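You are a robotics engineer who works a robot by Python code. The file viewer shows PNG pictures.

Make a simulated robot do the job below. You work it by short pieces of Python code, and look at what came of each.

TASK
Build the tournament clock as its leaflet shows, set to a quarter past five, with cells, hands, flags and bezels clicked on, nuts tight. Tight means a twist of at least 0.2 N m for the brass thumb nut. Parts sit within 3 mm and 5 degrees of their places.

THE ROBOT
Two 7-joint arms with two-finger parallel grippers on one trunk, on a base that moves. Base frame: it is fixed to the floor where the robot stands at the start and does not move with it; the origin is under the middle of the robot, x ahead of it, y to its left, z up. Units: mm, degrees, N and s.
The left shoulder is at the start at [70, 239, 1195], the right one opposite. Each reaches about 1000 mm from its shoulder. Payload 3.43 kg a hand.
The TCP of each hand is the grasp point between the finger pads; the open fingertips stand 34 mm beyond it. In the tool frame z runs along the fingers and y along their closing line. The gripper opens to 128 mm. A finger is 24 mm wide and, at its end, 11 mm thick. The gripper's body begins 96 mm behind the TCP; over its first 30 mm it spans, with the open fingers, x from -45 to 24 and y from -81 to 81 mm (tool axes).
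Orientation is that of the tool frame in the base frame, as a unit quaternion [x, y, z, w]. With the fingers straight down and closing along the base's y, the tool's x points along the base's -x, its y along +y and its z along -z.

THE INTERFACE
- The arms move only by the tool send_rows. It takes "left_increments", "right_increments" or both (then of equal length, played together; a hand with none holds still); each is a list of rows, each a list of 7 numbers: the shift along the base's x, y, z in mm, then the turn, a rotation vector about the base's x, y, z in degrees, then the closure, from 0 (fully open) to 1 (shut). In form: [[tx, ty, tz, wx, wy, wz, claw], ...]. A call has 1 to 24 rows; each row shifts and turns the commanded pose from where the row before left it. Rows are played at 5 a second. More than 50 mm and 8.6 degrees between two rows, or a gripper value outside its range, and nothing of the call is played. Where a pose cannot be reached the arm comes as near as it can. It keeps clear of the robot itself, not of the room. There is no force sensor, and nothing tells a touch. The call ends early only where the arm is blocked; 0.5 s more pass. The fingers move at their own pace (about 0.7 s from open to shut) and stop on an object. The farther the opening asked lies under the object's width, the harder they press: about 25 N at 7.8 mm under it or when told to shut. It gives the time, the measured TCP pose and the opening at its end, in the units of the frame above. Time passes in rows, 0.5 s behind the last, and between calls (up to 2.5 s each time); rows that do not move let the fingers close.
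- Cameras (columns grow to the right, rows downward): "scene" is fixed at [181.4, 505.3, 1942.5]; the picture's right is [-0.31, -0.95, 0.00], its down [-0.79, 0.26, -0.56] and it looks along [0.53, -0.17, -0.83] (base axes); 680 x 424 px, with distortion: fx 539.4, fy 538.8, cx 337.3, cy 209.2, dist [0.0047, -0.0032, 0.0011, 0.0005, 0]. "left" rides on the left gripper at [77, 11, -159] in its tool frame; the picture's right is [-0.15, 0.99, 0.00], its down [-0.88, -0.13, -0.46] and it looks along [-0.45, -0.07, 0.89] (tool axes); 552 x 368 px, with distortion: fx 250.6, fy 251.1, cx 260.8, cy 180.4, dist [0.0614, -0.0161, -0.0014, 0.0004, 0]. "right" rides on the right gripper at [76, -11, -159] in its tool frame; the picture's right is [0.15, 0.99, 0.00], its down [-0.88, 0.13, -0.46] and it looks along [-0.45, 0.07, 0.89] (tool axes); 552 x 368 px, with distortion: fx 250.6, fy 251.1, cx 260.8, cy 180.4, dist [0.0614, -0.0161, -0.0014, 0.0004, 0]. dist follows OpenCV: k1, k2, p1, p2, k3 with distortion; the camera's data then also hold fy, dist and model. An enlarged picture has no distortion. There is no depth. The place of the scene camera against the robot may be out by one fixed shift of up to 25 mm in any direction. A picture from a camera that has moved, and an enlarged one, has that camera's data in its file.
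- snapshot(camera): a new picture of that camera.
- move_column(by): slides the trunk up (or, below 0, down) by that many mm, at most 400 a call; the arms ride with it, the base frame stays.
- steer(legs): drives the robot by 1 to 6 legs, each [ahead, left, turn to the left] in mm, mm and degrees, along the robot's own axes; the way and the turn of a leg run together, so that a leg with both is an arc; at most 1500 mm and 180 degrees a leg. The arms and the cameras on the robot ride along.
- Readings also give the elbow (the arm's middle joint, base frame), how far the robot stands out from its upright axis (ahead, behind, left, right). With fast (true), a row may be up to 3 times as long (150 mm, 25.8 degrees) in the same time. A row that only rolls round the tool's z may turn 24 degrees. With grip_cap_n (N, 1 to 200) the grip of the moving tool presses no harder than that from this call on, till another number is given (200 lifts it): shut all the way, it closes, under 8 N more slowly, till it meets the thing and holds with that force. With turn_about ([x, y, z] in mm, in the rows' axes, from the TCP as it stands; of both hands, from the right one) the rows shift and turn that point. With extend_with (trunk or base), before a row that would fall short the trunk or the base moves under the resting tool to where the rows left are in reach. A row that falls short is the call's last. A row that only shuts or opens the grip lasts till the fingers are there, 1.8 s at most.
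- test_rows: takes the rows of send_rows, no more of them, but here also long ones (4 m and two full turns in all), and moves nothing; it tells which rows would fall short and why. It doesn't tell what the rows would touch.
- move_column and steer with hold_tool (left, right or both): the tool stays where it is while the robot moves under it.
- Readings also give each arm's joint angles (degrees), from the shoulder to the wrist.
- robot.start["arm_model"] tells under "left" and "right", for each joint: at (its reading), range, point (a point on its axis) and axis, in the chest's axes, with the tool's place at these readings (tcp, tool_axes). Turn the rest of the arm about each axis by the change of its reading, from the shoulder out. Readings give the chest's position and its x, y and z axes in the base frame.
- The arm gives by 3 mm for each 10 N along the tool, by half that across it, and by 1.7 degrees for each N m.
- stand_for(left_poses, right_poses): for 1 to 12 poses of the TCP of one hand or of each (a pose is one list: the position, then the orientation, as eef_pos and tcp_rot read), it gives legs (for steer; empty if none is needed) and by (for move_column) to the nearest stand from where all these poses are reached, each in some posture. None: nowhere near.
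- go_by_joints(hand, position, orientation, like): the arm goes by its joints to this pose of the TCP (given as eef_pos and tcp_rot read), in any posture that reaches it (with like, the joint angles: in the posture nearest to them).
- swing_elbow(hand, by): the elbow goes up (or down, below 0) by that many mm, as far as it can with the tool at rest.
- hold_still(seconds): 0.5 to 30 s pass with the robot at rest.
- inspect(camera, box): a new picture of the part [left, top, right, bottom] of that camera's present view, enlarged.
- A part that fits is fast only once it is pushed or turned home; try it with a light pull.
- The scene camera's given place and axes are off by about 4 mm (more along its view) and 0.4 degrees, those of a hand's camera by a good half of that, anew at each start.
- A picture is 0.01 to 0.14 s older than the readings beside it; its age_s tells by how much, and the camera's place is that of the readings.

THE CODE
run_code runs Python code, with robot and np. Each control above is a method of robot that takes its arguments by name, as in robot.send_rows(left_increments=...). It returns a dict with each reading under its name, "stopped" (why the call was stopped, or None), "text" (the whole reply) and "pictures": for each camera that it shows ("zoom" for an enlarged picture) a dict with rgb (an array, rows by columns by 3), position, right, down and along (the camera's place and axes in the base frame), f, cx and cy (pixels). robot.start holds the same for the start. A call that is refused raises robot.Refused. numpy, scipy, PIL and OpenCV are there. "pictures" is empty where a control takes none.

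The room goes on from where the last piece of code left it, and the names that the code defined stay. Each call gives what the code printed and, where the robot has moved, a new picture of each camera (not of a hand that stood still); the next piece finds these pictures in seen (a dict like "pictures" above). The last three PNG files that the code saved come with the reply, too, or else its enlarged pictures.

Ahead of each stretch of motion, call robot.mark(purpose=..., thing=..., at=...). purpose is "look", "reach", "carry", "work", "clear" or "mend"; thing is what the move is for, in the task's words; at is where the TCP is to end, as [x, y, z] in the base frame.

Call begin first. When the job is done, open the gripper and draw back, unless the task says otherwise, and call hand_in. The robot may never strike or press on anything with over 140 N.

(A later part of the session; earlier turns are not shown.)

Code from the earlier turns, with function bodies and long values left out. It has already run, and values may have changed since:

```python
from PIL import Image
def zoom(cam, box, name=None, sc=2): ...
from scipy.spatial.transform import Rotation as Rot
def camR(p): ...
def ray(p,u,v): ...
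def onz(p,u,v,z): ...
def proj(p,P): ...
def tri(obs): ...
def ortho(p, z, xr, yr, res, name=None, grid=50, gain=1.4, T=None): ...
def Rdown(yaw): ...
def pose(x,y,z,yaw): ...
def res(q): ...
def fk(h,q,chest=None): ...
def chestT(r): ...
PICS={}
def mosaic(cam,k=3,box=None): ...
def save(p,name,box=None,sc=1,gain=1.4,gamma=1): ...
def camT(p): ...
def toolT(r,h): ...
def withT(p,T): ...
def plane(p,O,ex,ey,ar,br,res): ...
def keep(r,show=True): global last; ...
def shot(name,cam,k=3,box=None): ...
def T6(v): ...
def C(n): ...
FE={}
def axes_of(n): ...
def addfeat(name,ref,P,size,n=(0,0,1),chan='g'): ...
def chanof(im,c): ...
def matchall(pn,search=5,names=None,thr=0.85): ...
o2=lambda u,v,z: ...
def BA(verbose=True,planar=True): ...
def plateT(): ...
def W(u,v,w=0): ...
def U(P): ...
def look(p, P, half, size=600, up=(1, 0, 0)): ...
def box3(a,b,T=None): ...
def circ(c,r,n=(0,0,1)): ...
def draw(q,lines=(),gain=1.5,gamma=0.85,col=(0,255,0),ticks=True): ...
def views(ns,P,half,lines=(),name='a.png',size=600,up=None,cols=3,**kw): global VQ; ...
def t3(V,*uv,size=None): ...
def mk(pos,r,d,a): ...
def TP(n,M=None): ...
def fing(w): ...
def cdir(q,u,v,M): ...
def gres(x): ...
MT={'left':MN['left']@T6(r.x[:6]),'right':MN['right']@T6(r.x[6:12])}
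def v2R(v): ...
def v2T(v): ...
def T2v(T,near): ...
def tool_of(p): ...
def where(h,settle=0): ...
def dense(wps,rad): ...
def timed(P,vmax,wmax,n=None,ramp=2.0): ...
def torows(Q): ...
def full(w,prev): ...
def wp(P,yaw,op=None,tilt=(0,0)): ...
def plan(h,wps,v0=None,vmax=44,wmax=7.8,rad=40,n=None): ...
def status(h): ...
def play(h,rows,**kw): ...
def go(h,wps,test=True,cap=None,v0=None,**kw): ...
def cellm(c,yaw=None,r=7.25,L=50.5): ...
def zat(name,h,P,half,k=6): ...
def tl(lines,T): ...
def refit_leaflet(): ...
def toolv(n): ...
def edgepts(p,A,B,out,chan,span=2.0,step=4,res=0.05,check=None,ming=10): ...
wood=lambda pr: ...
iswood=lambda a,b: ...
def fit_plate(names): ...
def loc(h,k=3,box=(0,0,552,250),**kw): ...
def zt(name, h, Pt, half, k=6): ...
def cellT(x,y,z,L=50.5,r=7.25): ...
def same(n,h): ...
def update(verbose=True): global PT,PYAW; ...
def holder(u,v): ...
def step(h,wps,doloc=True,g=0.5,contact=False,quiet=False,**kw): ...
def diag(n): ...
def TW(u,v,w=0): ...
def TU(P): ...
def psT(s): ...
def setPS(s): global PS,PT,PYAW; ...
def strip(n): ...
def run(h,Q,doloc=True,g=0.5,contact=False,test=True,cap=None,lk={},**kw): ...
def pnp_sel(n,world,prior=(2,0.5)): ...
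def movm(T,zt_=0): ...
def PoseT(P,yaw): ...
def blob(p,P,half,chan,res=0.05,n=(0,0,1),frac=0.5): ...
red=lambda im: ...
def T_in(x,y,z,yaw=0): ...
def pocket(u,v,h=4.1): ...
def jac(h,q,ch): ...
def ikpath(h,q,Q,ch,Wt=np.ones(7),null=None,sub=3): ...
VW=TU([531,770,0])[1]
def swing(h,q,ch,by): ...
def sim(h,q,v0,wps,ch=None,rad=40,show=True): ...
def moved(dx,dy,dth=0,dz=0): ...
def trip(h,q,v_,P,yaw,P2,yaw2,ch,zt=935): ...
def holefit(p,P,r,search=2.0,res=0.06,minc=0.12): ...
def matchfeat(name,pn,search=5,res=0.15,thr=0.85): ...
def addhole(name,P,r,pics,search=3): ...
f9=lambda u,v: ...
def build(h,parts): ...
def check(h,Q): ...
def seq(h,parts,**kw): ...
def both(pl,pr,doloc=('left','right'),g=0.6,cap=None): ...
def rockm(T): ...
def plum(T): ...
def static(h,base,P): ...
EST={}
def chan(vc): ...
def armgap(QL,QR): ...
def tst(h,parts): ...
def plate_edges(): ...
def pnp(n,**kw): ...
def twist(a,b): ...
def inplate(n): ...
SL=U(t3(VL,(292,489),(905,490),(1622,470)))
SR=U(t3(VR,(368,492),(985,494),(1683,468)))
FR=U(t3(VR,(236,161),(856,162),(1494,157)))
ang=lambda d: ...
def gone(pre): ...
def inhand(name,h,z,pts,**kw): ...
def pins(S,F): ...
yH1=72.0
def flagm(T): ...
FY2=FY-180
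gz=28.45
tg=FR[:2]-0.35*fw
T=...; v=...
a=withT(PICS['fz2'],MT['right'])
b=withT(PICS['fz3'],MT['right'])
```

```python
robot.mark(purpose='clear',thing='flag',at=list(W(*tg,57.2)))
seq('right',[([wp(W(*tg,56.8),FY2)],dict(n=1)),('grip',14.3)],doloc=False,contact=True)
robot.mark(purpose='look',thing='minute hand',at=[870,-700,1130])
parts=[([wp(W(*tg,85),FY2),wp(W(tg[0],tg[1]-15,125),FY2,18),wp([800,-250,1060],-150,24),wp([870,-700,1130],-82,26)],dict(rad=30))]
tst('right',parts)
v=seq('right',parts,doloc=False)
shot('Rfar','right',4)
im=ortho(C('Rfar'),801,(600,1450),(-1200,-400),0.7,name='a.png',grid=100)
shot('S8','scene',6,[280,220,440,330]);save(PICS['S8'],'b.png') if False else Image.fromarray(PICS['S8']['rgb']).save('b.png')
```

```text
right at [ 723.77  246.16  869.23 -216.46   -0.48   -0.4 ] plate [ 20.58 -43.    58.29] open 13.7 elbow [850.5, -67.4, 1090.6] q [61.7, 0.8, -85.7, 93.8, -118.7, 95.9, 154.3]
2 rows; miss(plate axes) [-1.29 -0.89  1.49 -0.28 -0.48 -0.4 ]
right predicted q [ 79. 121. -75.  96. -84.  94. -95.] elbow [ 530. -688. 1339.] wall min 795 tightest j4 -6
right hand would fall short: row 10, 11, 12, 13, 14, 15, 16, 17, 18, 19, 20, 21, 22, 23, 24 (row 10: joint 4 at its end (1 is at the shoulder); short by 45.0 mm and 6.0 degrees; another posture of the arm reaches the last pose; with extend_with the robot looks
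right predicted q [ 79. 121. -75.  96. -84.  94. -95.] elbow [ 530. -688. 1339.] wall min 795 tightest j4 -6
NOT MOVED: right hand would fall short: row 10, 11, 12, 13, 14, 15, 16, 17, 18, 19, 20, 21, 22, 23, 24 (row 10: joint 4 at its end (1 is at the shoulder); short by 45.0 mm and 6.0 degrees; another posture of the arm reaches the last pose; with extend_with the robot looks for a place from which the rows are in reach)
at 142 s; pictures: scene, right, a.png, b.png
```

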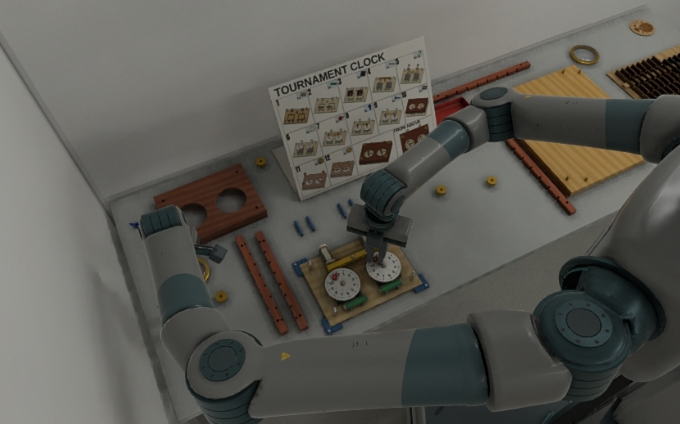

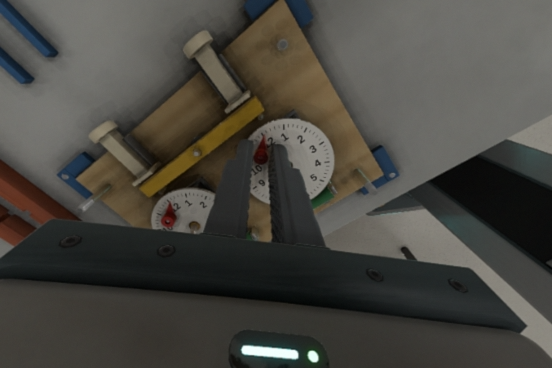

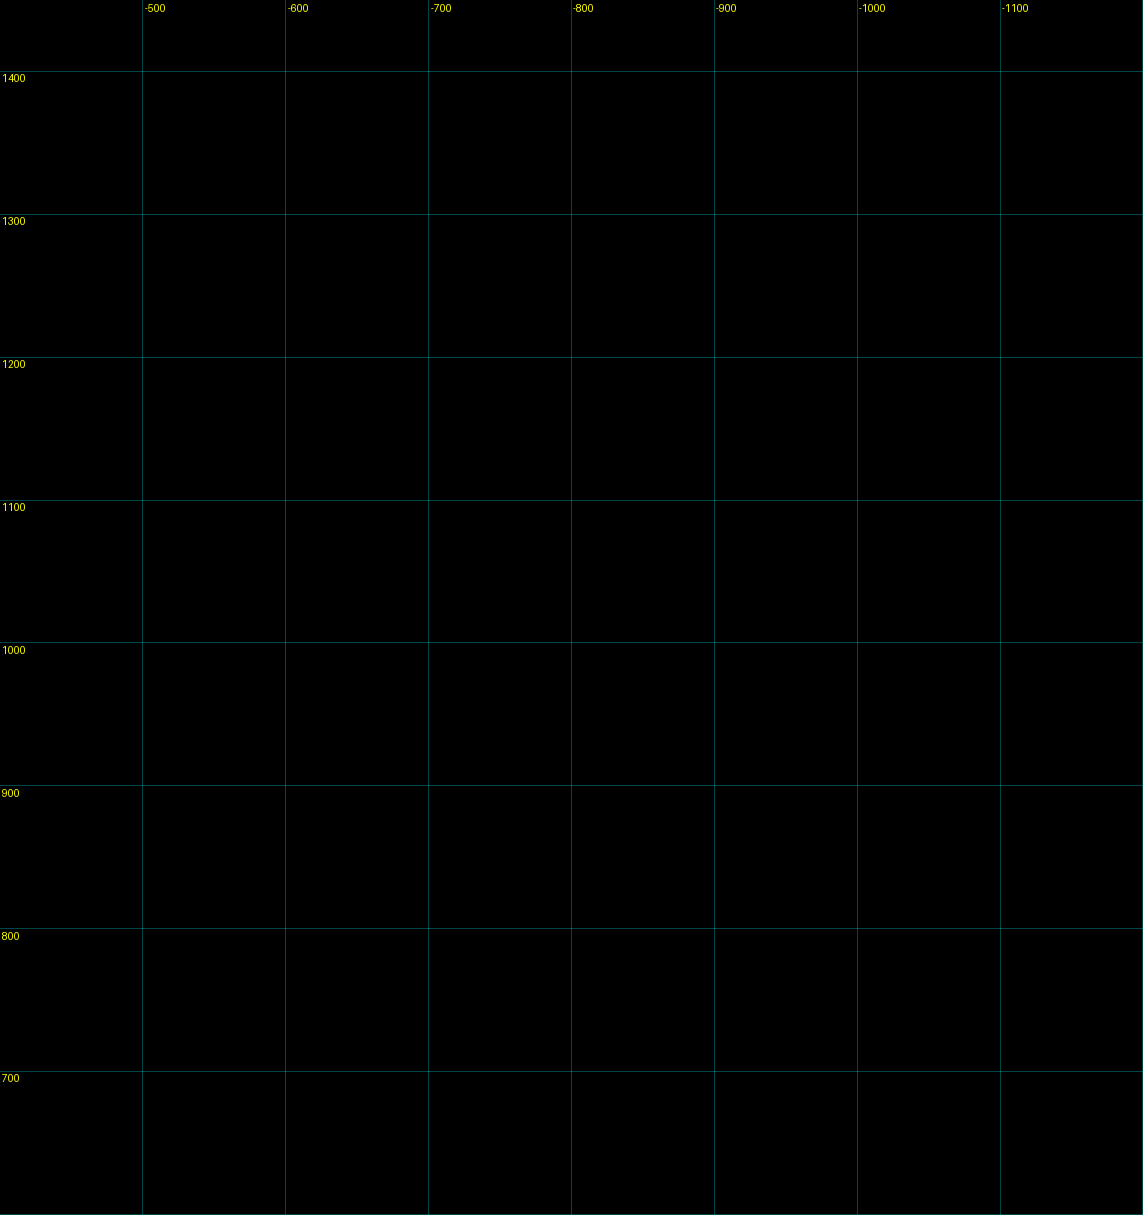

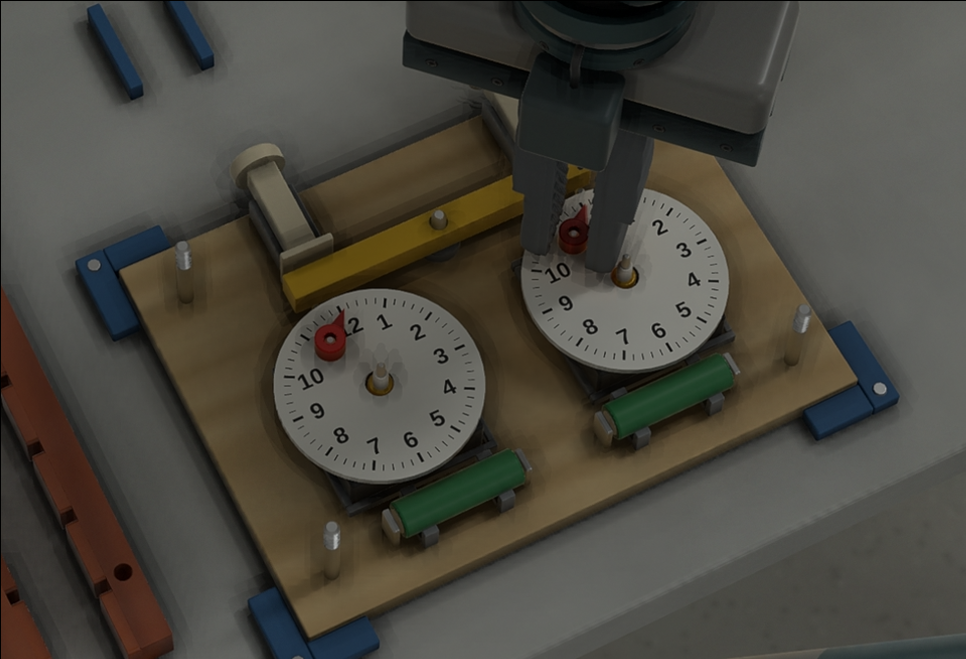

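```python
parts=[([wp(W(*tg,85),FY2),wp(W(tg[0],tg[1]-15,125),FY2,18),wp([900,-180,1010],-155,24),wp([910,-420,1090],-120,26),wp([870,-700,1130],-82,26)],dict(rad=60))]
parts=[([wp(W(*tg,85),FY2),wp(W(tg[0],tg[1]-15,130),FY2,18),wp([900,-180,1010],-155,24),wp([910,-420,1090],-120,26),wp([870,-700,1130],-82,26)],dict(rad=35))]
tst('right',parts)
v=seq('right',parts,doloc=False)
if v is not None:
    shot('Rfar','right',4)
    im=ortho(C('Rfar'),801,(600,1450),(-1200,-400),0.7,name='a.png',grid=100)
    shot('S8','scene',6,[280,220,440,330]);Image.fromarray(PICS['S8']['rgb']).save('b.png')
```

```text
every row is in reach
right at [ 869.09 -699.46 1131.54  -82.08    0.77    0.24] plate [  22.38 -999.72  320.6 ] open 26.0 elbow [529.3, -692.1, 1322.2] q [83.3, 120.6, -76.7, 96.3, -84.7, 97.2, -94.3]
27 rows; miss(plate axes) [-0.82  0.67  1.54 -0.08  0.77  0.24]
at 150 s; pictures: scene, right, a.png, b.png
```

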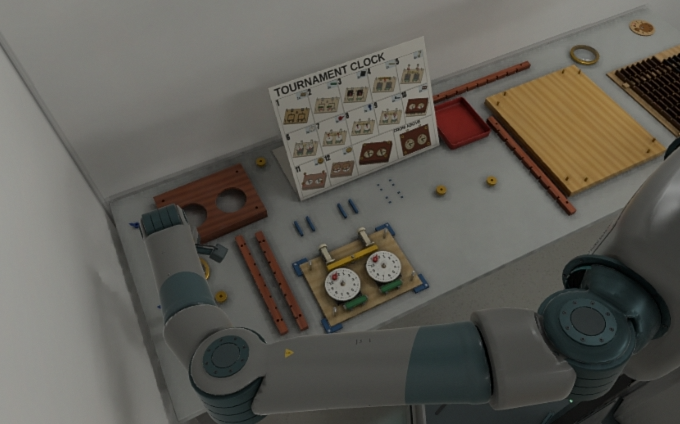

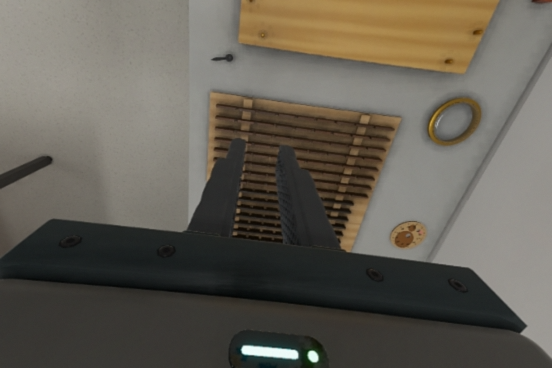

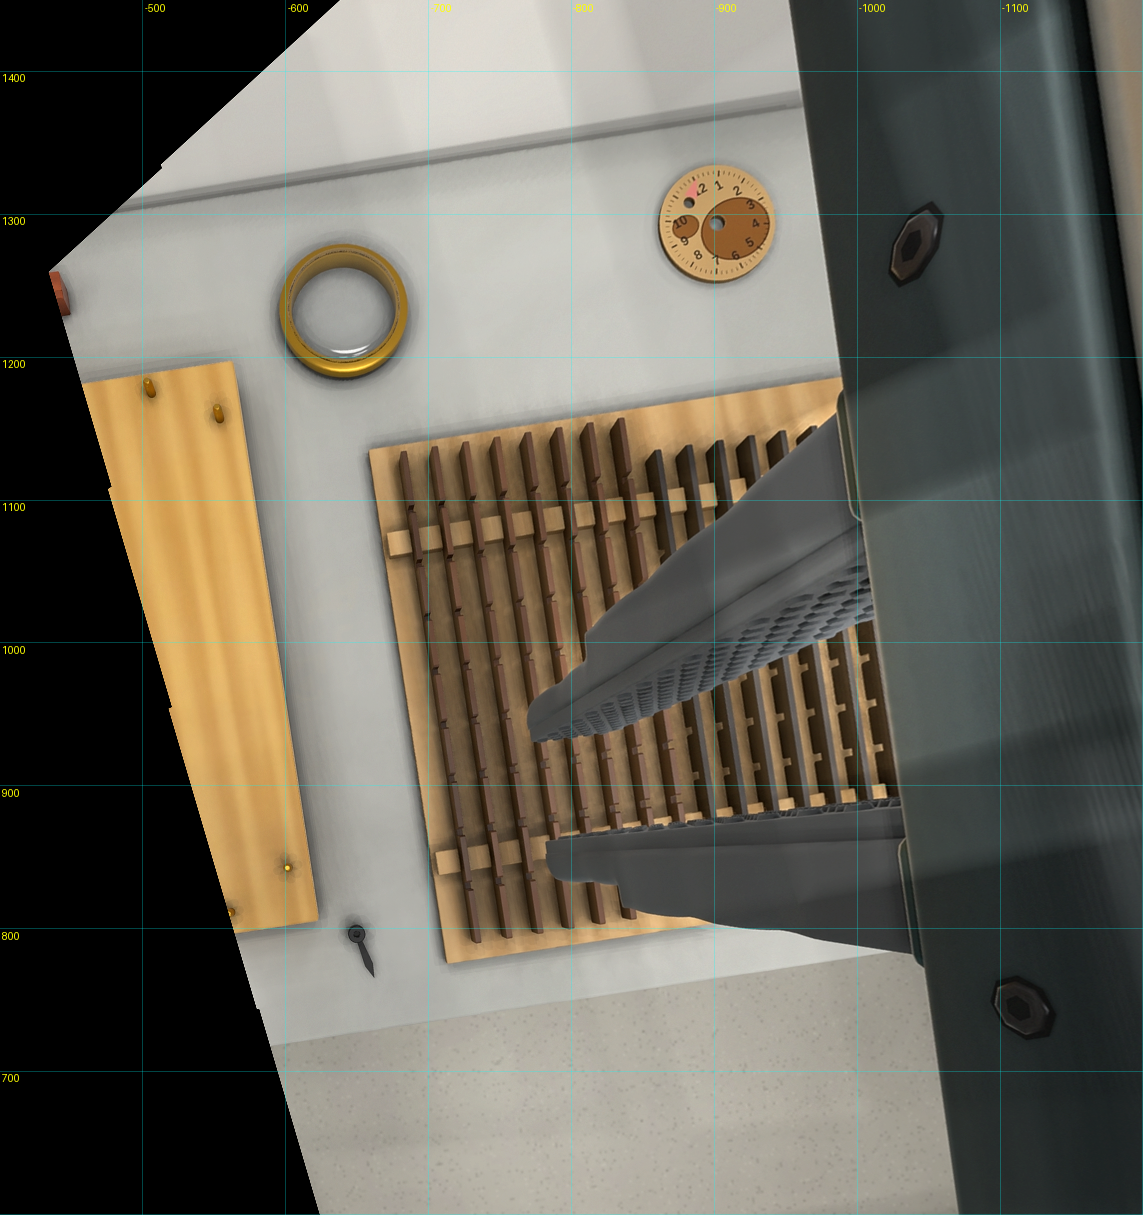

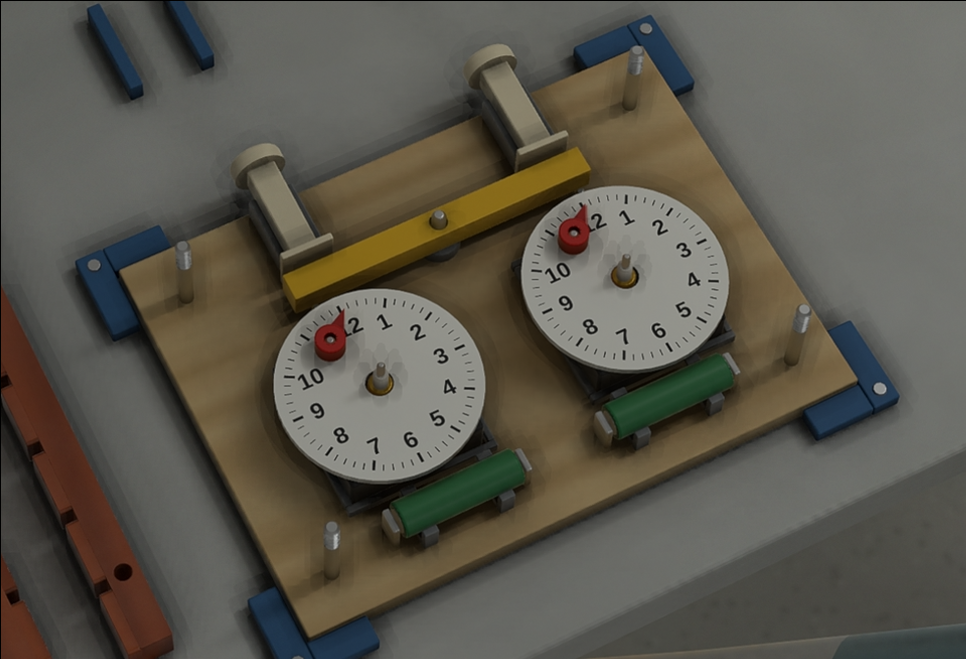

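```python
h1=FE['h1']['P'];print(h1,yH1)
m2=np.array([796,-650,809.9])
TL={'SLh':W(*SL[:2],60),'SRh':W(*SR[:2],60),'SLup':W(*SL[:2],115),'m1':[619,618,838],'case':[999,585,858],'casep':W(0,0,70),'caseup':W(0,0,125),'nL1':[750,607,845],'nL2':[1107,431,845],'sNL':W(-53,99,75),'sFL':W(76,99,75),'b1':[840,670,845],'h1':[*h1[:2],837],'h2':[1015,775,837]}
TR={'m2':[796,-650,838],'SR':W(*SR[:2],68),'SL':W(*SL[:2],68),'sNR':W(-53,-99,75),'sFR':W(76,-99,75),'nR1':[862,-129,845],'nR2':[875,9,845],'b2':[1232,-641,845]}
for b in [(351,-81,27,0),(351,-81,27,30),(355,-55,5,50),(380,-70,12,50),(400,-60,15,80),(420,-60,15,100),(440,-50,15,150),(449,-13,-10,0),(489,-29,0,0),(489,-29,0,250),(500,-50,0,0)]:
    print(b);print('  L',{k:static('left',b,P) for k,P in TL.items()});print('  R',{k:static('right',b,P) for k,P in TR.items()})
print(last['left_joint angles'],last['left_elbow'])
```

```text
[769.52 728.28 808.67] 72.0
(351, -81, 27, 0)
  L {'SLh': '43/113/w103', 'SRh': '30/116/w161', 'SLup': '44/114/w102', 'm1': '65/86/w56', 'case': 'FAR817', 'casep': '37/115/w128', 'caseup': '37/116/w127', 'nL1': '47/68/w91', 'nL2': 'FAR852', 'sNL': '54/119/w73', 'sFL': '41/97/w113', 'b1': '29/29/w166', 'h1': '37/31/w128', 'h2': 'FAR943'}
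  R {'m2': '124/101', 'SR': '-3/92', 'SL': '-16/71', 'sNR': '-1/106', 'sFR': '6/92', 'nR1': '54/121', 'nR2': '34/107', 'b2': 'FAR812'}
(351, -81, 27, 30)
  L {'SLh': '43/111/w105', 'SRh': '29/114/w163', 'SLup': '44/114/w103', 'm1': '64/84/w57', 'case': 'FAR821', 'casep': '37/114/w130', 'caseup': '37/116/w127', 'nL1': '46/66/w93', 'nL2': 'FAR856', 'sNL': '54/118/w73', 'sFL': '40/96/w115', 'b1': '27/25/w173', 'h1': '36/28/w134', 'h2': 'FAR948'}
  R {'m2': '123/100', 'SR': '-3/91', 'SL': '-17/70', 'sNR': '-2/105', 'sFR': '5/91', 'nR1': '54/120', 'nR2': '33/106', 'b2': 'FAR817'}
(355, -55, 5, 50)
  L {'SLh': '72/127/w72', 'SRh': '54/130/w141', 'SLup': '73/130/w70', 'm1': '99/98/w46', 'case': '44/37/w190', 'casep': '64/130/w100', 'caseup': '64/133/w98', 'nL1': '82/85/w52', 'nL2': '21/17/w341', 'sNL': '85/133/w48', 'sFL': '71/113/w74', 'b1': '68/59/w84', 'h1': '76/58/w63', 'h2': 'FAR863'}
  R {'m2': '90/93', 'SR': '-24/79', 'SL': '-39/55', 'sNR': '-20/94', 'sFR': '-17/76', 'nR1': '27/104', 'nR2': '8/90', 'b2': 'FAR877'}
(380, -70, 12, 50)
  L {'SLh': '66/126/w79', 'SRh': '48/129/w143', 'SLup': '67/129/w78', 'm1': '91/95/w55', 'case': '36/31/w210', 'casep': '58/129/w105', 'caseup': '58/131/w103', 'nL1': '74/83/w63', 'nL2': 'FAR768', 'sNL': '79/131/w57', 'sFL': '65/112/w83', 'b1': '60/56/w97', 'h1': '67/54/w76', 'h2': 'FAR873'}
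  R {'m2': '104/100', 'SR': '-20/83', 'SL': '-35/60', 'sNR': '-17/97', 'sFR': '-12/82', 'nR1': '34/113', 'nR2': '15/98', 'b2': 'FAR829'}
(400, -60, 15, 80)
  L {'SLh': '62/125/w73', 'SRh': '43/128/w143', 'SLup': '63/129/w71', 'm1': '89/96/w46', 'case': '33/34/w196', 'casep': '53/128/w101', 'caseup': '54/132/w98', 'nL1': '71/84/w54', 'nL2': 'FAR765', 'sNL': '75/131/w48', 'sFL': '61/112/w75', 'b1': '58/57/w86', 'h1': '65/55/w66', 'h2': 'FAR868'}
  R {'m2': '111/99', 'SR': '-18/87', 'SL': '-32/65', 'sNR': '-16/100', 'sFR': '-9/87', 'nR1': '39/116', 'nR2': '18/102', 'b2': 'FAR815'}
(420, -60, 15, 100)
  L {'SLh': '64/126/w71', 'SRh': '44/129/w142', 'SLup': '65/131/w69', 'm1': '91/95/w51', 'case': '37/39/w182', 'casep': '55/129/w99', 'caseup': '56/133/w96', 'nL1': '73/85/w54', 'nL2': '14/23/w321', 'sNL': '78/131/w49', 'sFL': '63/113/w73', 'b1': '60/59/w82', 'h1': '67/57/w64', 'h2': 'FAR859'}
  R {'m2': '113/99', 'SR': '-20/87', 'SL': '-34/64', 'sNR': '-19/100', 'sFR': '-10/88', 'nR1': '38/117', 'nR2': '17/103', 'b2': 'FAR803'}
(440, -50, 15, 150)
  L {'SLh': '64/124/w64', 'SRh': '42/126/w145', 'SLup': '65/130/w61', 'm1': '92/94/w45', 'case': '38/41/w168', 'casep': '54/127/w95', 'caseup': '55/133/w91', 'nL1': '74/84/w46', 'nL2': '16/27/w305', 'sNL': '79/129/w41', 'sFL': '63/113/w66', 'b1': '61/59/w73', 'h1': '68/57/w55', 'h2': 'FAR853'}
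  R {'m2': '114/94', 'SR': '-22/86', 'SL': '-35/64', 'sNR': '-21/99', 'sFR': '-12/88', 'nR1': '37/115', 'nR2': '16/102', 'b2': 'FAR806'}
(449, -13, -10, 0)
  L {'SLh': '105/152/w47', 'SRh': '66/158/w156', 'SLup': '103/155/w48', 'm1': '138/113/w103', 'case': '85/81/w81', 'casep': '86/157/w77', 'caseup': '84/160/w84', 'nL1': '119/108/w54', 'nL2': '65/77/w163', 'sNL': '127/154/w69', 'sFL': '105/139/w47', 'b1': '106/89/w47', 'h1': '114/84/w49', 'h2': '76/34/w114'}
  R {'m2': '81/96', 'SR': '-37/89', 'SL': '-51/68', 'sNR': '-34/103', 'sFR': '-28/87', 'nR1': '17/114', 'nR2': '-1/101', 'b2': 'FAR852'}
(489, -29, 0, 0)
  L {'SLh': '94/152/w47', 'SRh': '56/158/w155', 'SLup': '93/155/w48', 'm1': '128/113/w103', 'case': '75/81/w81', 'casep': '76/157/w77', 'caseup': '74/160/w84', 'nL1': '109/108/w54', 'nL2': '55/77/w163', 'sNL': '116/154/w68', 'sFL': '95/139/w47', 'b1': '96/89/w47', 'h1': '104/84/w48', 'h2': '66/34/w114'}
  R {'m2': '102/106', 'SR': '-34/94', 'SL': '-46/72', 'sNR': '-33/106', 'sFR': '-23/94', 'nR1': '25/127', 'nR2': '4/112', 'b2': 'FAR776'}
(489, -29, 0, 250)
  L {'SLh': '93/121/w48', 'SRh': '58/124/w146', 'SLup': '95/129/w47', 'm1': '119/88/w74', 'case': '65/57/w116', 'casep': '78/125/w73', 'caseup': '80/133/w68', 'nL1': '100/84/w47', 'nL2': '44/51/w224', 'sNL': '116/124/w67', 'sFL': '90/114/w51', 'b1': '86/65/w55', 'h1': '93/58/w48', 'h2': 'FAR815'}
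  R {'m2': '93/82', 'SR': '-42/73', 'SL': '-56/48', 'sNR': '-40/87', 'sFR': '-31/75', 'nR1': '17/101', 'nR2': '-3/88', 'b2': 'FAR850'}
(500, -50, 0, 0)
  L {'SLh': '102/151/w70', 'SRh': '65/158/w139', 'SLup': '101/154/w69', 'm1': '128/109/w128', 'case': '77/80/w99', 'casep': '85/157/w80', 'caseup': '83/160/w84', 'nL1': '110/105/w79', 'nL2': '57/78/w173', 'sNL': '123/151/w108', 'sFL': '99/138/w69', 'b1': '97/86/w69', 'h1': '104/81/w71', 'h2': '65/28/w139'}
  R {'m2': '103/110', 'SR': '-37/90', 'SL': '-50/67', 'sNR': '-36/103', 'sFR': '-27/91', 'nR1': '21/127', 'nR2': '1/111', 'b2': '36/19'}
[79.9, 52.2, -95.9, 72.0, -91.9, 74.6, -114.9] [414.7, 575.7, 1239.5]
at 150 s; pictures: none, as the robot has not moved
```

```python
Image.fromarray(np.clip(PICS['r_56']['rgb']*1.8,0,255).astype(np.uint8)).save('a.png')
shot('S9','scene',3);Image.fromarray(np.clip(PICS['S9']['rgb'][500:,900:]*1.8,0,255).astype(np.uint8)).save('b.png')
print(last['chest position'],last['chest axes']);print(robot.start['text'][:1500])
print(list(PICS.keys()))
```

```text
[355.7, -80.5, 1293.4] [[0.8902, 0.4555, -0.0023], [-0.4555, 0.8902, 0.0007], [0.0023, 0.0004, 1.0]]
time: 0.0
left_eef_pos: [544.4, 348.4, 1097.0]
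left_tcp_rot: [-0.001, 1.0, -0.001, -0.001]
left_gripper_width: 127.9
left_joint angles: [96.5, 57.7, -76.2, 109.3, -80.1, 106.9, -126.5]
left_elbow: [323.4, 584.4, 1235.7]
right_eef_pos: [511.5, -98.3, 1118.8]
right_tcp_rot: [0.0, 1.0, -0.001, 0.0]
right_gripper_width: 128.0
right_joint angles: [118.9, 29.8, -101.2, 112.2, -65.7, 84.3, -101.2]
right_elbow: [413.8, -421.4, 1378.3]
trunk travel left (down, up): [-675.0, 265.0]
robot x, y, heading: [2.2, 3.5, -0.1]
stands out: [600.0, 299.0, 665.0, 495.0]
chest position: [5.9, 0.2, 1194.2]
chest axes: [[1.0, 0.0, -0.0039], [0.0, 1.0, -0.0009], [0.0039, 0.0009, 1.0]]
['L0', 'R0', 'L0f', 'R0f', 'S1', 'L1', 'R1', 'S1z', 'R1z', 'L1z', 'S1p', 'R2', 'R2z', 't', 'R3', 'r_1', 'r_2', 'r_3', 't2', 'r_4', 'r_5', 'r_6', 't3', 'r_7', 'r_8', 'r_9', 'r_10', 'S2', 'r_11', 'r_12', 'r_13', 'r_14', 'F2a', 'N1a', 'N2a', 'r_15', 'r_16', 'r_17', 'S3', 'S4', 'l_18', 'r_19', 'S5', 'l_20', 'r_21', 'S6', 'M1a', 'H1a', 'N3a', 'B1a', 'l_22', 'l_23', 'mvR_a', 'mvL_a', 'l_24', 'mvR_b', 'mvL_b', 'r_25', 'r_26', 'r_27', 'r_28', 'r_29', 'l_30', 'l_31', 'r_32', 'l_33', 'l_34', 'l_35', 'l_36', 'mvL_c', 'mvR_c', 'l_37', 'l_38', 'l_39', 'l_40', 'l_41', 'l_42', 'l_43', 'l_44', 'mv_d', 'mv_e', 'r_45', 'r_46', 'r_47', 'fz', 'r_48', 'r_49', 'r_50', 'fz2', 'r_51', 'fz3', 'r_52', 'f2h', 'r_53', 'f2g', 'r_54', 'r_55', 'r_56', 'r_57', 'r_58', 'S7', 'Rfar', 'S8', 'S9']
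at 150 s; pictures: a.png, b.png
```

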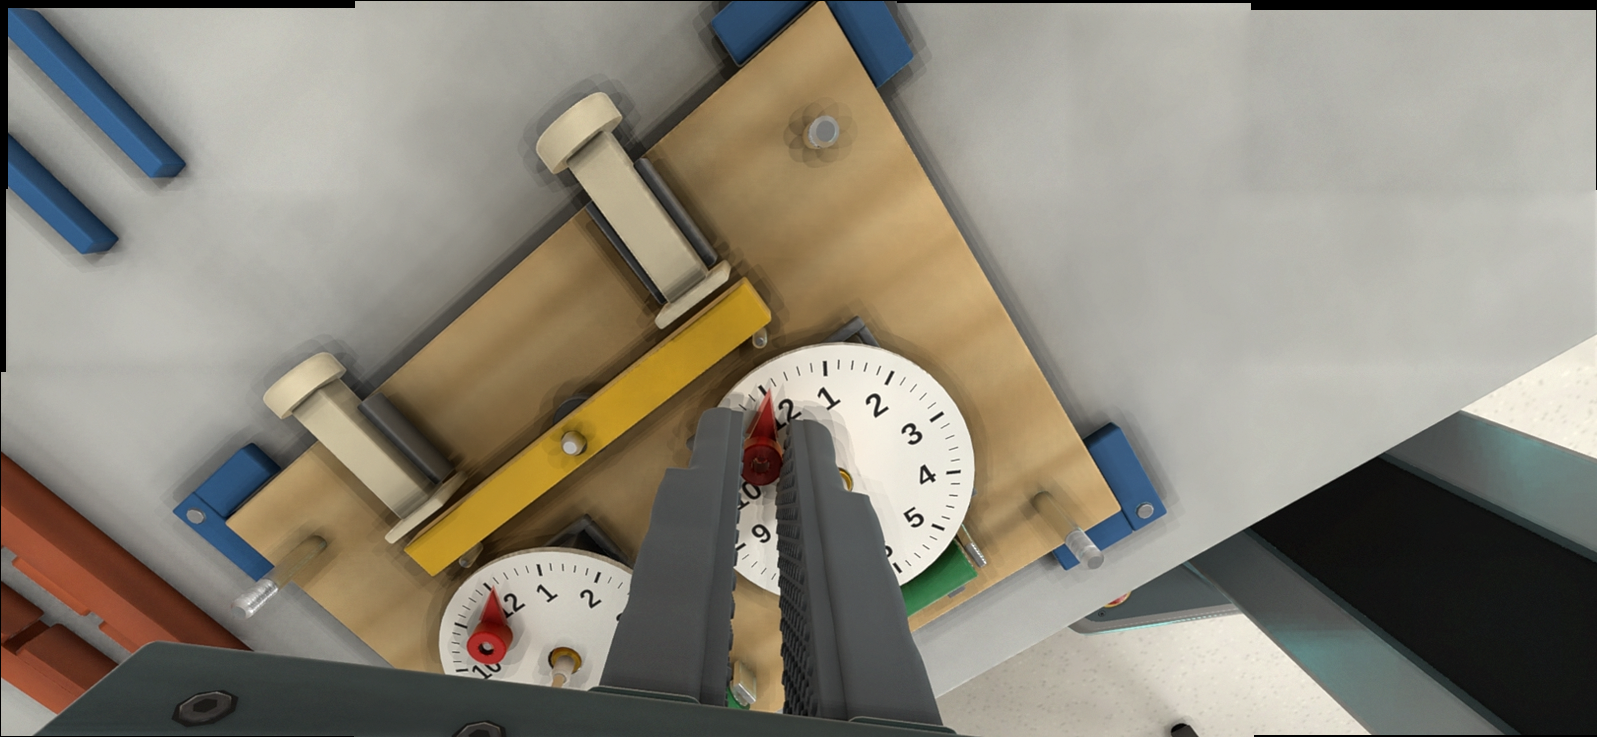

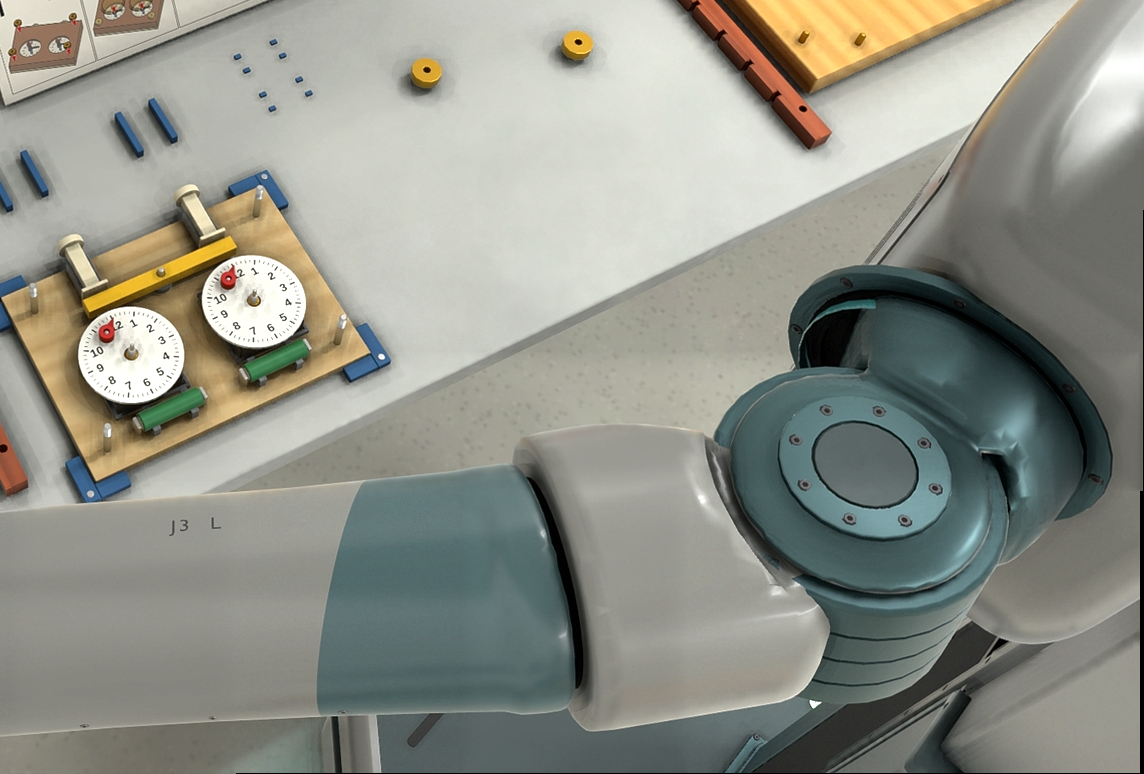

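```python
p=C('r_56');bx=np.array([351,-80.9]);th=np.radians(27);Rb=np.array([[np.cos(th),np.sin(th)],[-np.sin(th),np.cos(th)]])
c=Rb@(p['position'][:2]-bx);print(c)
def az(u,v):
    d=onz(p,u,v,0)[:2]-p['position'][:2];d=Rb@d;return d/np.linalg.norm(d)
for a,b in [((1380,632),(1490,507)),((1280,650),(1530,441))]:
    d1,d2=az(*a),az(*b);s1,s2=d1[1]/d1[0],d2[1]/d2[0];dx=-2*c[1]/(s1+s2);print('x',c[0]+dx,'y',c[1]+s1*dx)
```

```text
[525.12  61.01]
x -85.37748266326889 y 60.17929339685353
x -123.45231487948695 y 126.8945539431244
at 150 s; pictures: none, as the robot has not moved
```

```python
p=C('Rfar');Image.fromarray(np.clip(p['rgb'][::2,::2]*1.5,0,255).astype(np.uint8)).save('a.png');print(p['rgb'].shape)
q=C('r_56');print(onz(q,1182,728,0))
print(onz(C('S9'),900+412,500+742,0))
```

```text
(1445, 2126, 3)
[-372.8   -17.54    0.  ]
[507.34  45.83   0.  ]
at 150 s; pictures: a.png
```

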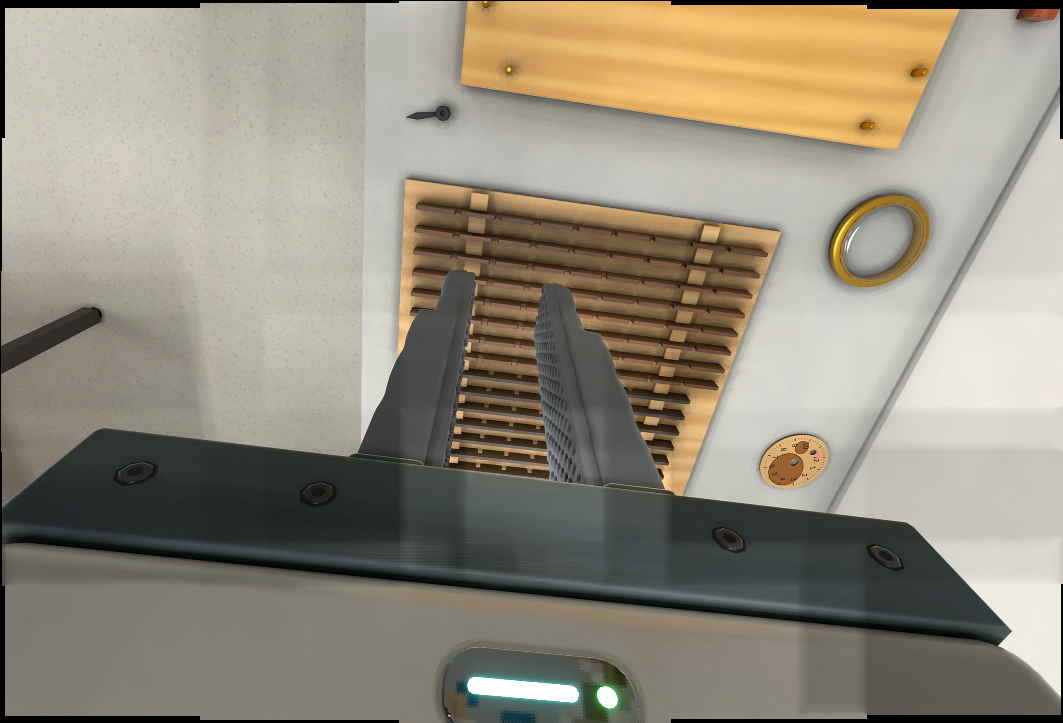

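```python
print(onz(p,190,628,0))
zat('m2a','right',m2,45)
V=views(['m2a'],m2,45,(),size=900,up=np.array([1.,0,0]),gain=1.8) if False else views(['m2a'],m2,45,(),size=900,up=np.array([1.,0,0]))
```

```text
[  -94.65 -1441.46     0.  ]
at 150 s; pictures: a.png
```

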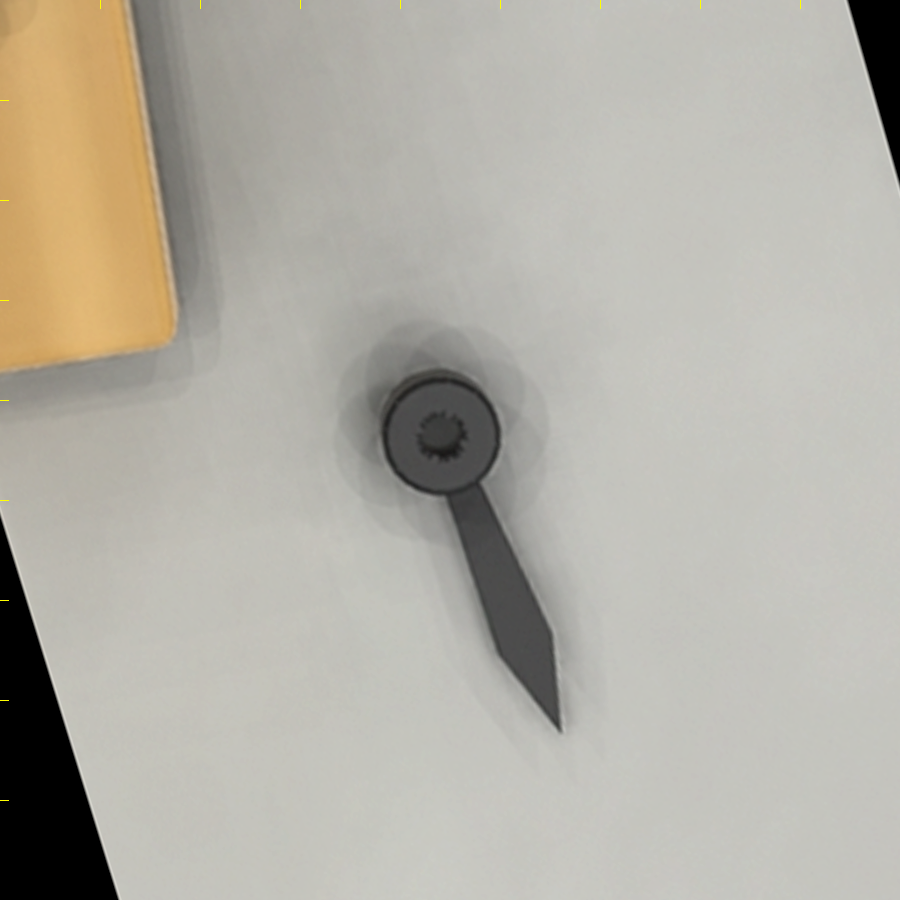

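```python
m2=onz(VQ[0],441,436,809.9);t_=onz(VQ[0],561,733,802);yM2=np.degrees(np.arctan2(*(t_-m2)[[1,0]]));print(m2,yM2,np.linalg.norm((t_-m2)[:2]))
zat('h2s','scene',[1015,775,805],40)
try: zat('h2l','left',[1015,775,805],40)
except Exception as e: print(e)
V=views(['h2s','L1','l_18','h2l'],[1012,772,808.7],45,(),size=600,up=np.array([1.,0,0]),cols=2)
```

```text
[ 797.41 -649.1   809.9 ] -158.16098219070062 33.915986547109306
at 150 s; pictures: a.png
```

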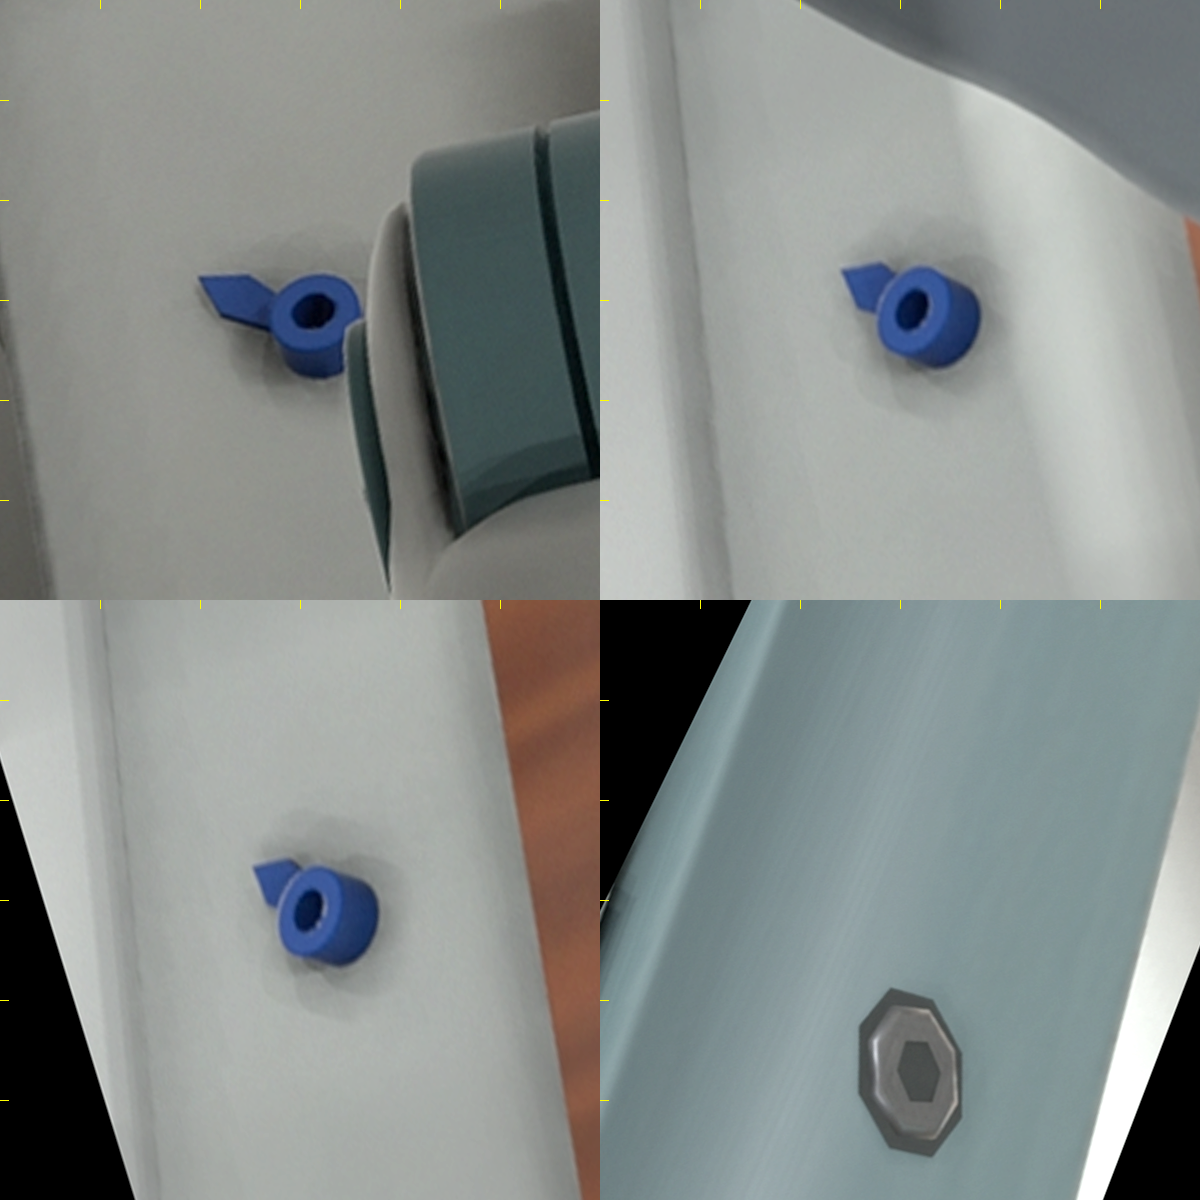

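```python
h2=t3(VQ[:3],(316,312),(312,309),(310,309));print(h2)
h2=np.array(h2 if np.ndim(h2[0])==0 else h2[0])
for q,uv,uh in zip(VQ[:3],[(198,277),(241,269),(253,266)],[(316,312),(312,309),(310,309)]):
    hh=onz(q,*uh,808.7);t_=onz(q,*uv,801.9);print(hh,t_,np.degrees(np.arctan2(*(t_-hh)[[1,0]])),np.linalg.norm((t_-hh)[:2]))
print(TU(h2),VW)
v=where('left');Wr=v[:3]+[0,0,236];print(v,Wr)
zat('wr','scene',Wr-[0,0,60],190,k=4)
V=views(['wr'],Wr-[0,0,60],170,circ(Wr,50)+circ(Wr,70)+circ(v[:3]+[0,0,96],45)+circ(v[:3]+[0,0,96],81),size=900,up=np.array([1.,0,0]))
```

```text
plate [381.89 431.65  -2.25] world [1009.78  769.65  808.69] err [0.31 0.12 0.2 ]
[1009.78  769.65  808.69]
[1009.39  769.54  808.7 ] [1023.86  789.39  801.9 ] 53.90631341015101 24.55630807350487
[1009.91  769.69  808.7 ] [1024.18  789.24  801.9 ] 53.86650240401476 24.200733813340005
[1009.98  769.82  808.7 ] [1024.1   789.79  801.9 ] 54.731346196417924 24.45613121221716
[381.28 431.64  -2.25] 503.9851557964847
[735.12 648.65 915.15  71.93   0.31  -0.09] [ 735.12  648.65 1151.15]
at 150 s; pictures: a.png
```

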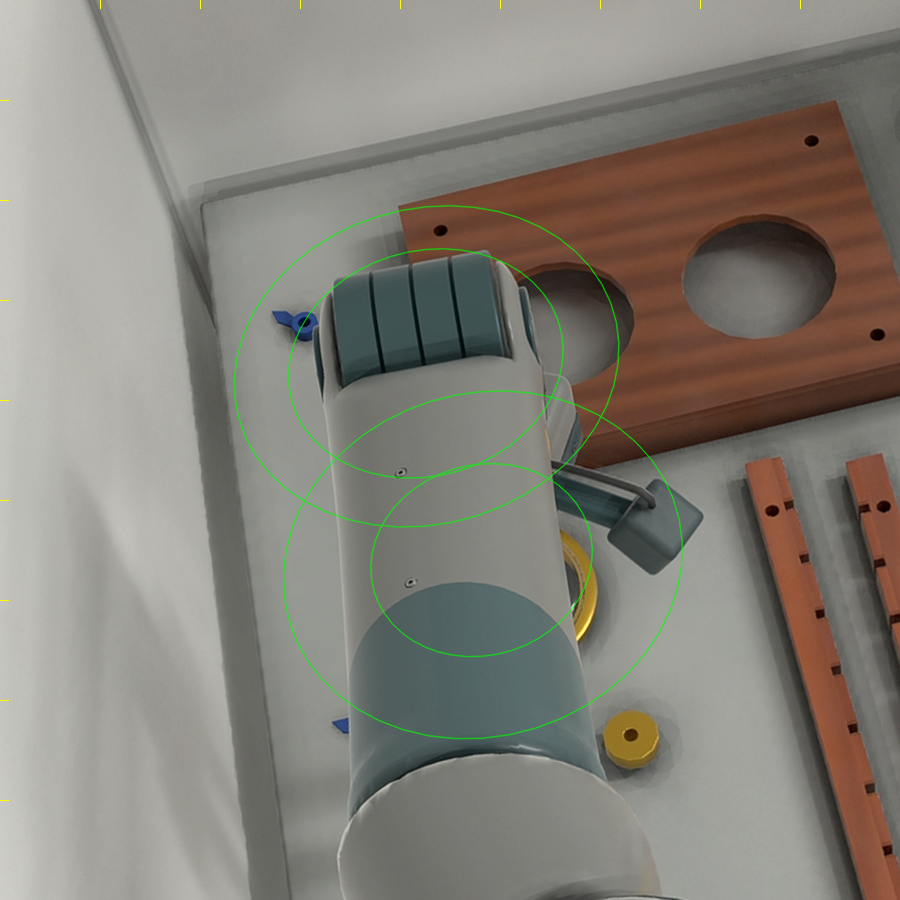

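```python
yH2=54.2
print(static('left',(535,-45,3,100),[*h2[:2],837]))
print(robot.stand_for(left_poses=[[*h2[:2],837,*Rot.from_matrix(v2T(np.array([0,0,0,82,0,0.]))[:3,:3]).as_quat()]])['text'])
```

```text
64/30/w126
legs: [[300.0, 150.0, 0.0]]
by: -100.0
at 150 s; pictures: scene
```

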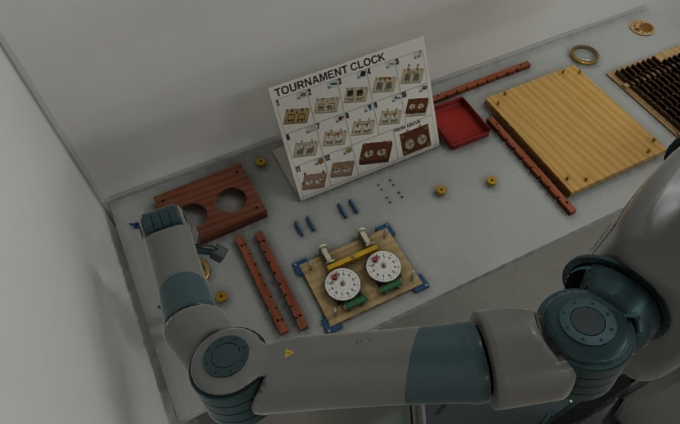

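```python
b0=np.array(last['robot x, y, heading']);ch0=chestT(last)
def chat(b,dz=0): return moved(b[0]-last['robot x, y, heading'][0],b[1]-last['robot x, y, heading'][1],b[2]-last['robot x, y, heading'][2],dz)@chestT(last)
def hold(h,q,v,bA,bB,n=8):
    for s in np.linspace(0,1,n+1)[1:]:
        b=np.array(bA)+s*(np.array(bB)-bA);o=ikpath(h,q,np.array([np.r_[v[:6],0]]*4),chat(b),sub=2);q=o[-1][0];print('   ',b.round(0),q.round(0),o[-1][1][3].round(0),'wall %.0f'%(VW-TU(o[-1][1][3])[1]-81))
    return q
bH=np.array([540,-43,4.]);bU=np.array([420,-60,15.])
q=np.array(last['left_joint angles']);v=EST['left']
q=hold('left',q,v,b0,bH)
q,v=sim('left',q,v,[wp([940,715,915],80),wp([*h2[:2],880],82),wp([*h2[:2],837],82)],chat(bH))
q,v=sim('left',q,v,[wp([*h2[:2],880],82),wp([970,690,930],84),wp([850,520,935],110)],chat(bH))
q=hold('left',q,v,bH,bU,4)
q,v=sim('left',q,v,[wp(W(0,-30,120),232),wp(W(*SR[:2],70),239)],chat(bU))
q,v=sim('left',q,v,[wp(W(*SR[:2],115),239),wp([h1[0]-10,h1[1]-60,920],80),wp([*h1[:2],837],72)],chat(bU))
q,v=sim('left',q,v,[wp([*h1[:2],880],72),wp([h1[0]-10,h1[1]-60,925],80),wp(W(0,70,120),206),wp(W(*SL[:2],70),211.2)],chat(bU))
```

```text
[375. -76.  24.] [  80.   52.  -96.   71.  -92.   75. -112.] [ 470.  574. 1241.] wall 103
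    [398. -71.  21.] [  80.   52.  -96.   71.  -92.   75. -109.] [ 526.  574. 1241.] wall 112
    [422. -67.  18.] [  80.   52.  -96.   71.  -92.   75. -106.] [ 582.  571. 1241.] wall 123
    [446. -62.  16.] [  80.   52.  -96.   71.  -92.   75. -104.] [ 638.  567. 1241.] wall 136
    [469. -57.  13.] [  80.   52.  -96.   71.  -92.   75. -101.] [ 692.  561. 1241.] wall 150
    [493. -52.  10.] [ 80.  52. -96.  71. -92.  75. -98.] [ 747.  554. 1241.] wall 165
    [516. -48.   7.] [ 80.  52. -96.  71. -92.  75. -95.] [ 801.  545. 1241.] wall 182
    [540. -43.   4.] [ 80.  52. -96.  71. -92.  75. -92.] [ 854.  535. 1241.] wall 200
 q [  80.   15. -229.   14.   55.   70. -130.] elbow [ 979.  364. 1207.] wall min 207 end 387 tightest j3 -82 err 372 rows 10
 q [ 117.  -23. -213.  102.   66.   44. -129.] elbow [ 971.   75. 1455.] wall min 387 end 672 tightest j3 -82 err 372 rows 10
    [510. -47.   7.] [ 118.  -22. -212.  102.   65.   43. -132.] [ 935.   93. 1457.] wall 649
    [480. -52.  10.] [ 118.  -22. -212.  102.   65.   43. -134.] [ 898.  111. 1458.] wall 626
    [450. -56.  12.] [ 118.  -22. -211.  102.   65.   42. -137.] [ 859.  129. 1460.] wall 603
    [420. -60.  15.] [ 118.  -22. -211.  102.   64.   42. -139.] [ 819.  146. 1461.] wall 580
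 q [ 127.  -23. -158.  129.  220.    7. -145.] elbow [ 791.  100. 1503.] wall min 583 end 621 tightest j3 -64 err 186 rows 19
 q [-111.  193.  265.   87.  111. -271. -197.] elbow [ 825.  231. 1141.] wall min 145 end 496 tightest j6 -156 err 192 rows 25
 q [-162.  215.  189.  132.  126. -226.  -25.] elbow [627.  -8. 968.] wall min 492 end 703 tightest j6 -154 err 194 rows 22
at 150 s; pictures: none, as the robot has not moved
```

```python
def hold(h,q,v,bA,bB,n=16):
    Q=[];Ds=[]
    for s in np.linspace(0,1,n+1):
        b=np.array(bA)+s*(np.array(bB)-bA);D=chat(b)@np.linalg.inv(chestT(last));Ds.append(D);Q.append(np.r_[T2v(np.linalg.inv(D)@v2T(v[:6]),v[3]),0])
    o=ikpath(h,q,np.array(Q),chestT(last),sub=2);k=np.linspace(0,n,len(o)).round().astype(int)
    E=[(Ds[i]@[*p[3],1])[:3] for i,(_,p) in zip(k,o)];print('hold',o[-1][0].round(0),E[-1].round(0),'wall min %.0f'%min(VW-TU(e)[1]-81 for e in E))
    return o[-1][0]
q=np.array(last['left_joint angles']);v=EST['left']
q=hold('left',q,v,b0,bH)
q,v=sim('left',q,v,[wp([940,715,915],80),wp([*h2[:2],880],82),wp([*h2[:2],837],82)],chat(bH))
q,v=sim('left',q,v,[wp([*h2[:2],880],82),wp([970,690,930],84),wp([850,520,935],110)],chat(bH))
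q=hold('left',q,v,bH,bU)
q,v=sim('left',q,v,[wp(W(0,-30,120),232),wp(W(*SR[:2],70),239)],chat(bU))
q,v=sim('left',q,v,[wp(W(*SR[:2],115),239),wp([h1[0]-10,h1[1]-60,920],80),wp([*h1[:2],837],72)],chat(bU))
q,v=sim('left',q,v,[wp([*h1[:2],880],72),wp([h1[0]-10,h1[1]-60,925],80),wp(W(0,70,120),206),wp(W(*SL[:2],70),211.2)],chat(bU))
q,v=sim('left',q,v,[wp(W(*SL[:2],115),211),wp([630,600,920],140),wp([619,618,838],137.8)],chat(bU))
q,v=sim('left',q,v,[wp([619,618,880],137.8),wp([640,590,925],145),wp(W(0,70,120),273),wp(W(*SL[:2],70),278.7)],chat(bU))
```

```text
hold [  73.  111. -104.  111.  -95.   60. -111.] [ 443.  600. 1323.] wall min 57
 q [  68.   65.  -98.   43.  -74.   64. -128.] elbow [ 756.  587. 1213.] wall min 65 end 134 tightest j4 34 err 5 rows 10
 q [  79.   96. -102.  124. -102.   71.  -44.] elbow [ 549.  625. 1291.] wall min 65 end 65 tightest j4 20 err 5 rows 10
hold [ 82.  65. -98.  99. -96.  75. -49.] [ 532.  602. 1261.] wall min 65
 q [  63.   50.  -97.  141. -122.   87.  137.] elbow [ 604.  552. 1157.] wall min 82 end 145 tightest j4 1 err 5 rows 19
 q [  72.   69. -102.   68.  -85.   62. -125.] elbow [ 492.  607. 1233.] wall min 56 end 75 tightest j4 1 err 5 rows 25
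 q [  69.   67. -102.  138. -120.   76.   92.] elbow [ 504.  602. 1217.] wall min 54 end 81 tightest j4 5 err 5 rows 22
 q [  72.   90. -108.  106. -102.   55.  -37.] elbow [ 342.  608. 1274.] wall min 51 end 51 tightest j4 4 err 5 rows 14
 q [  68.   67. -101.  138. -120.   76.  159.] elbow [ 503.  602. 1215.] wall min 51 end 81 tightest j4 5 err 5 rows 22
at 150 s; pictures: none, as the robot has not moved
```

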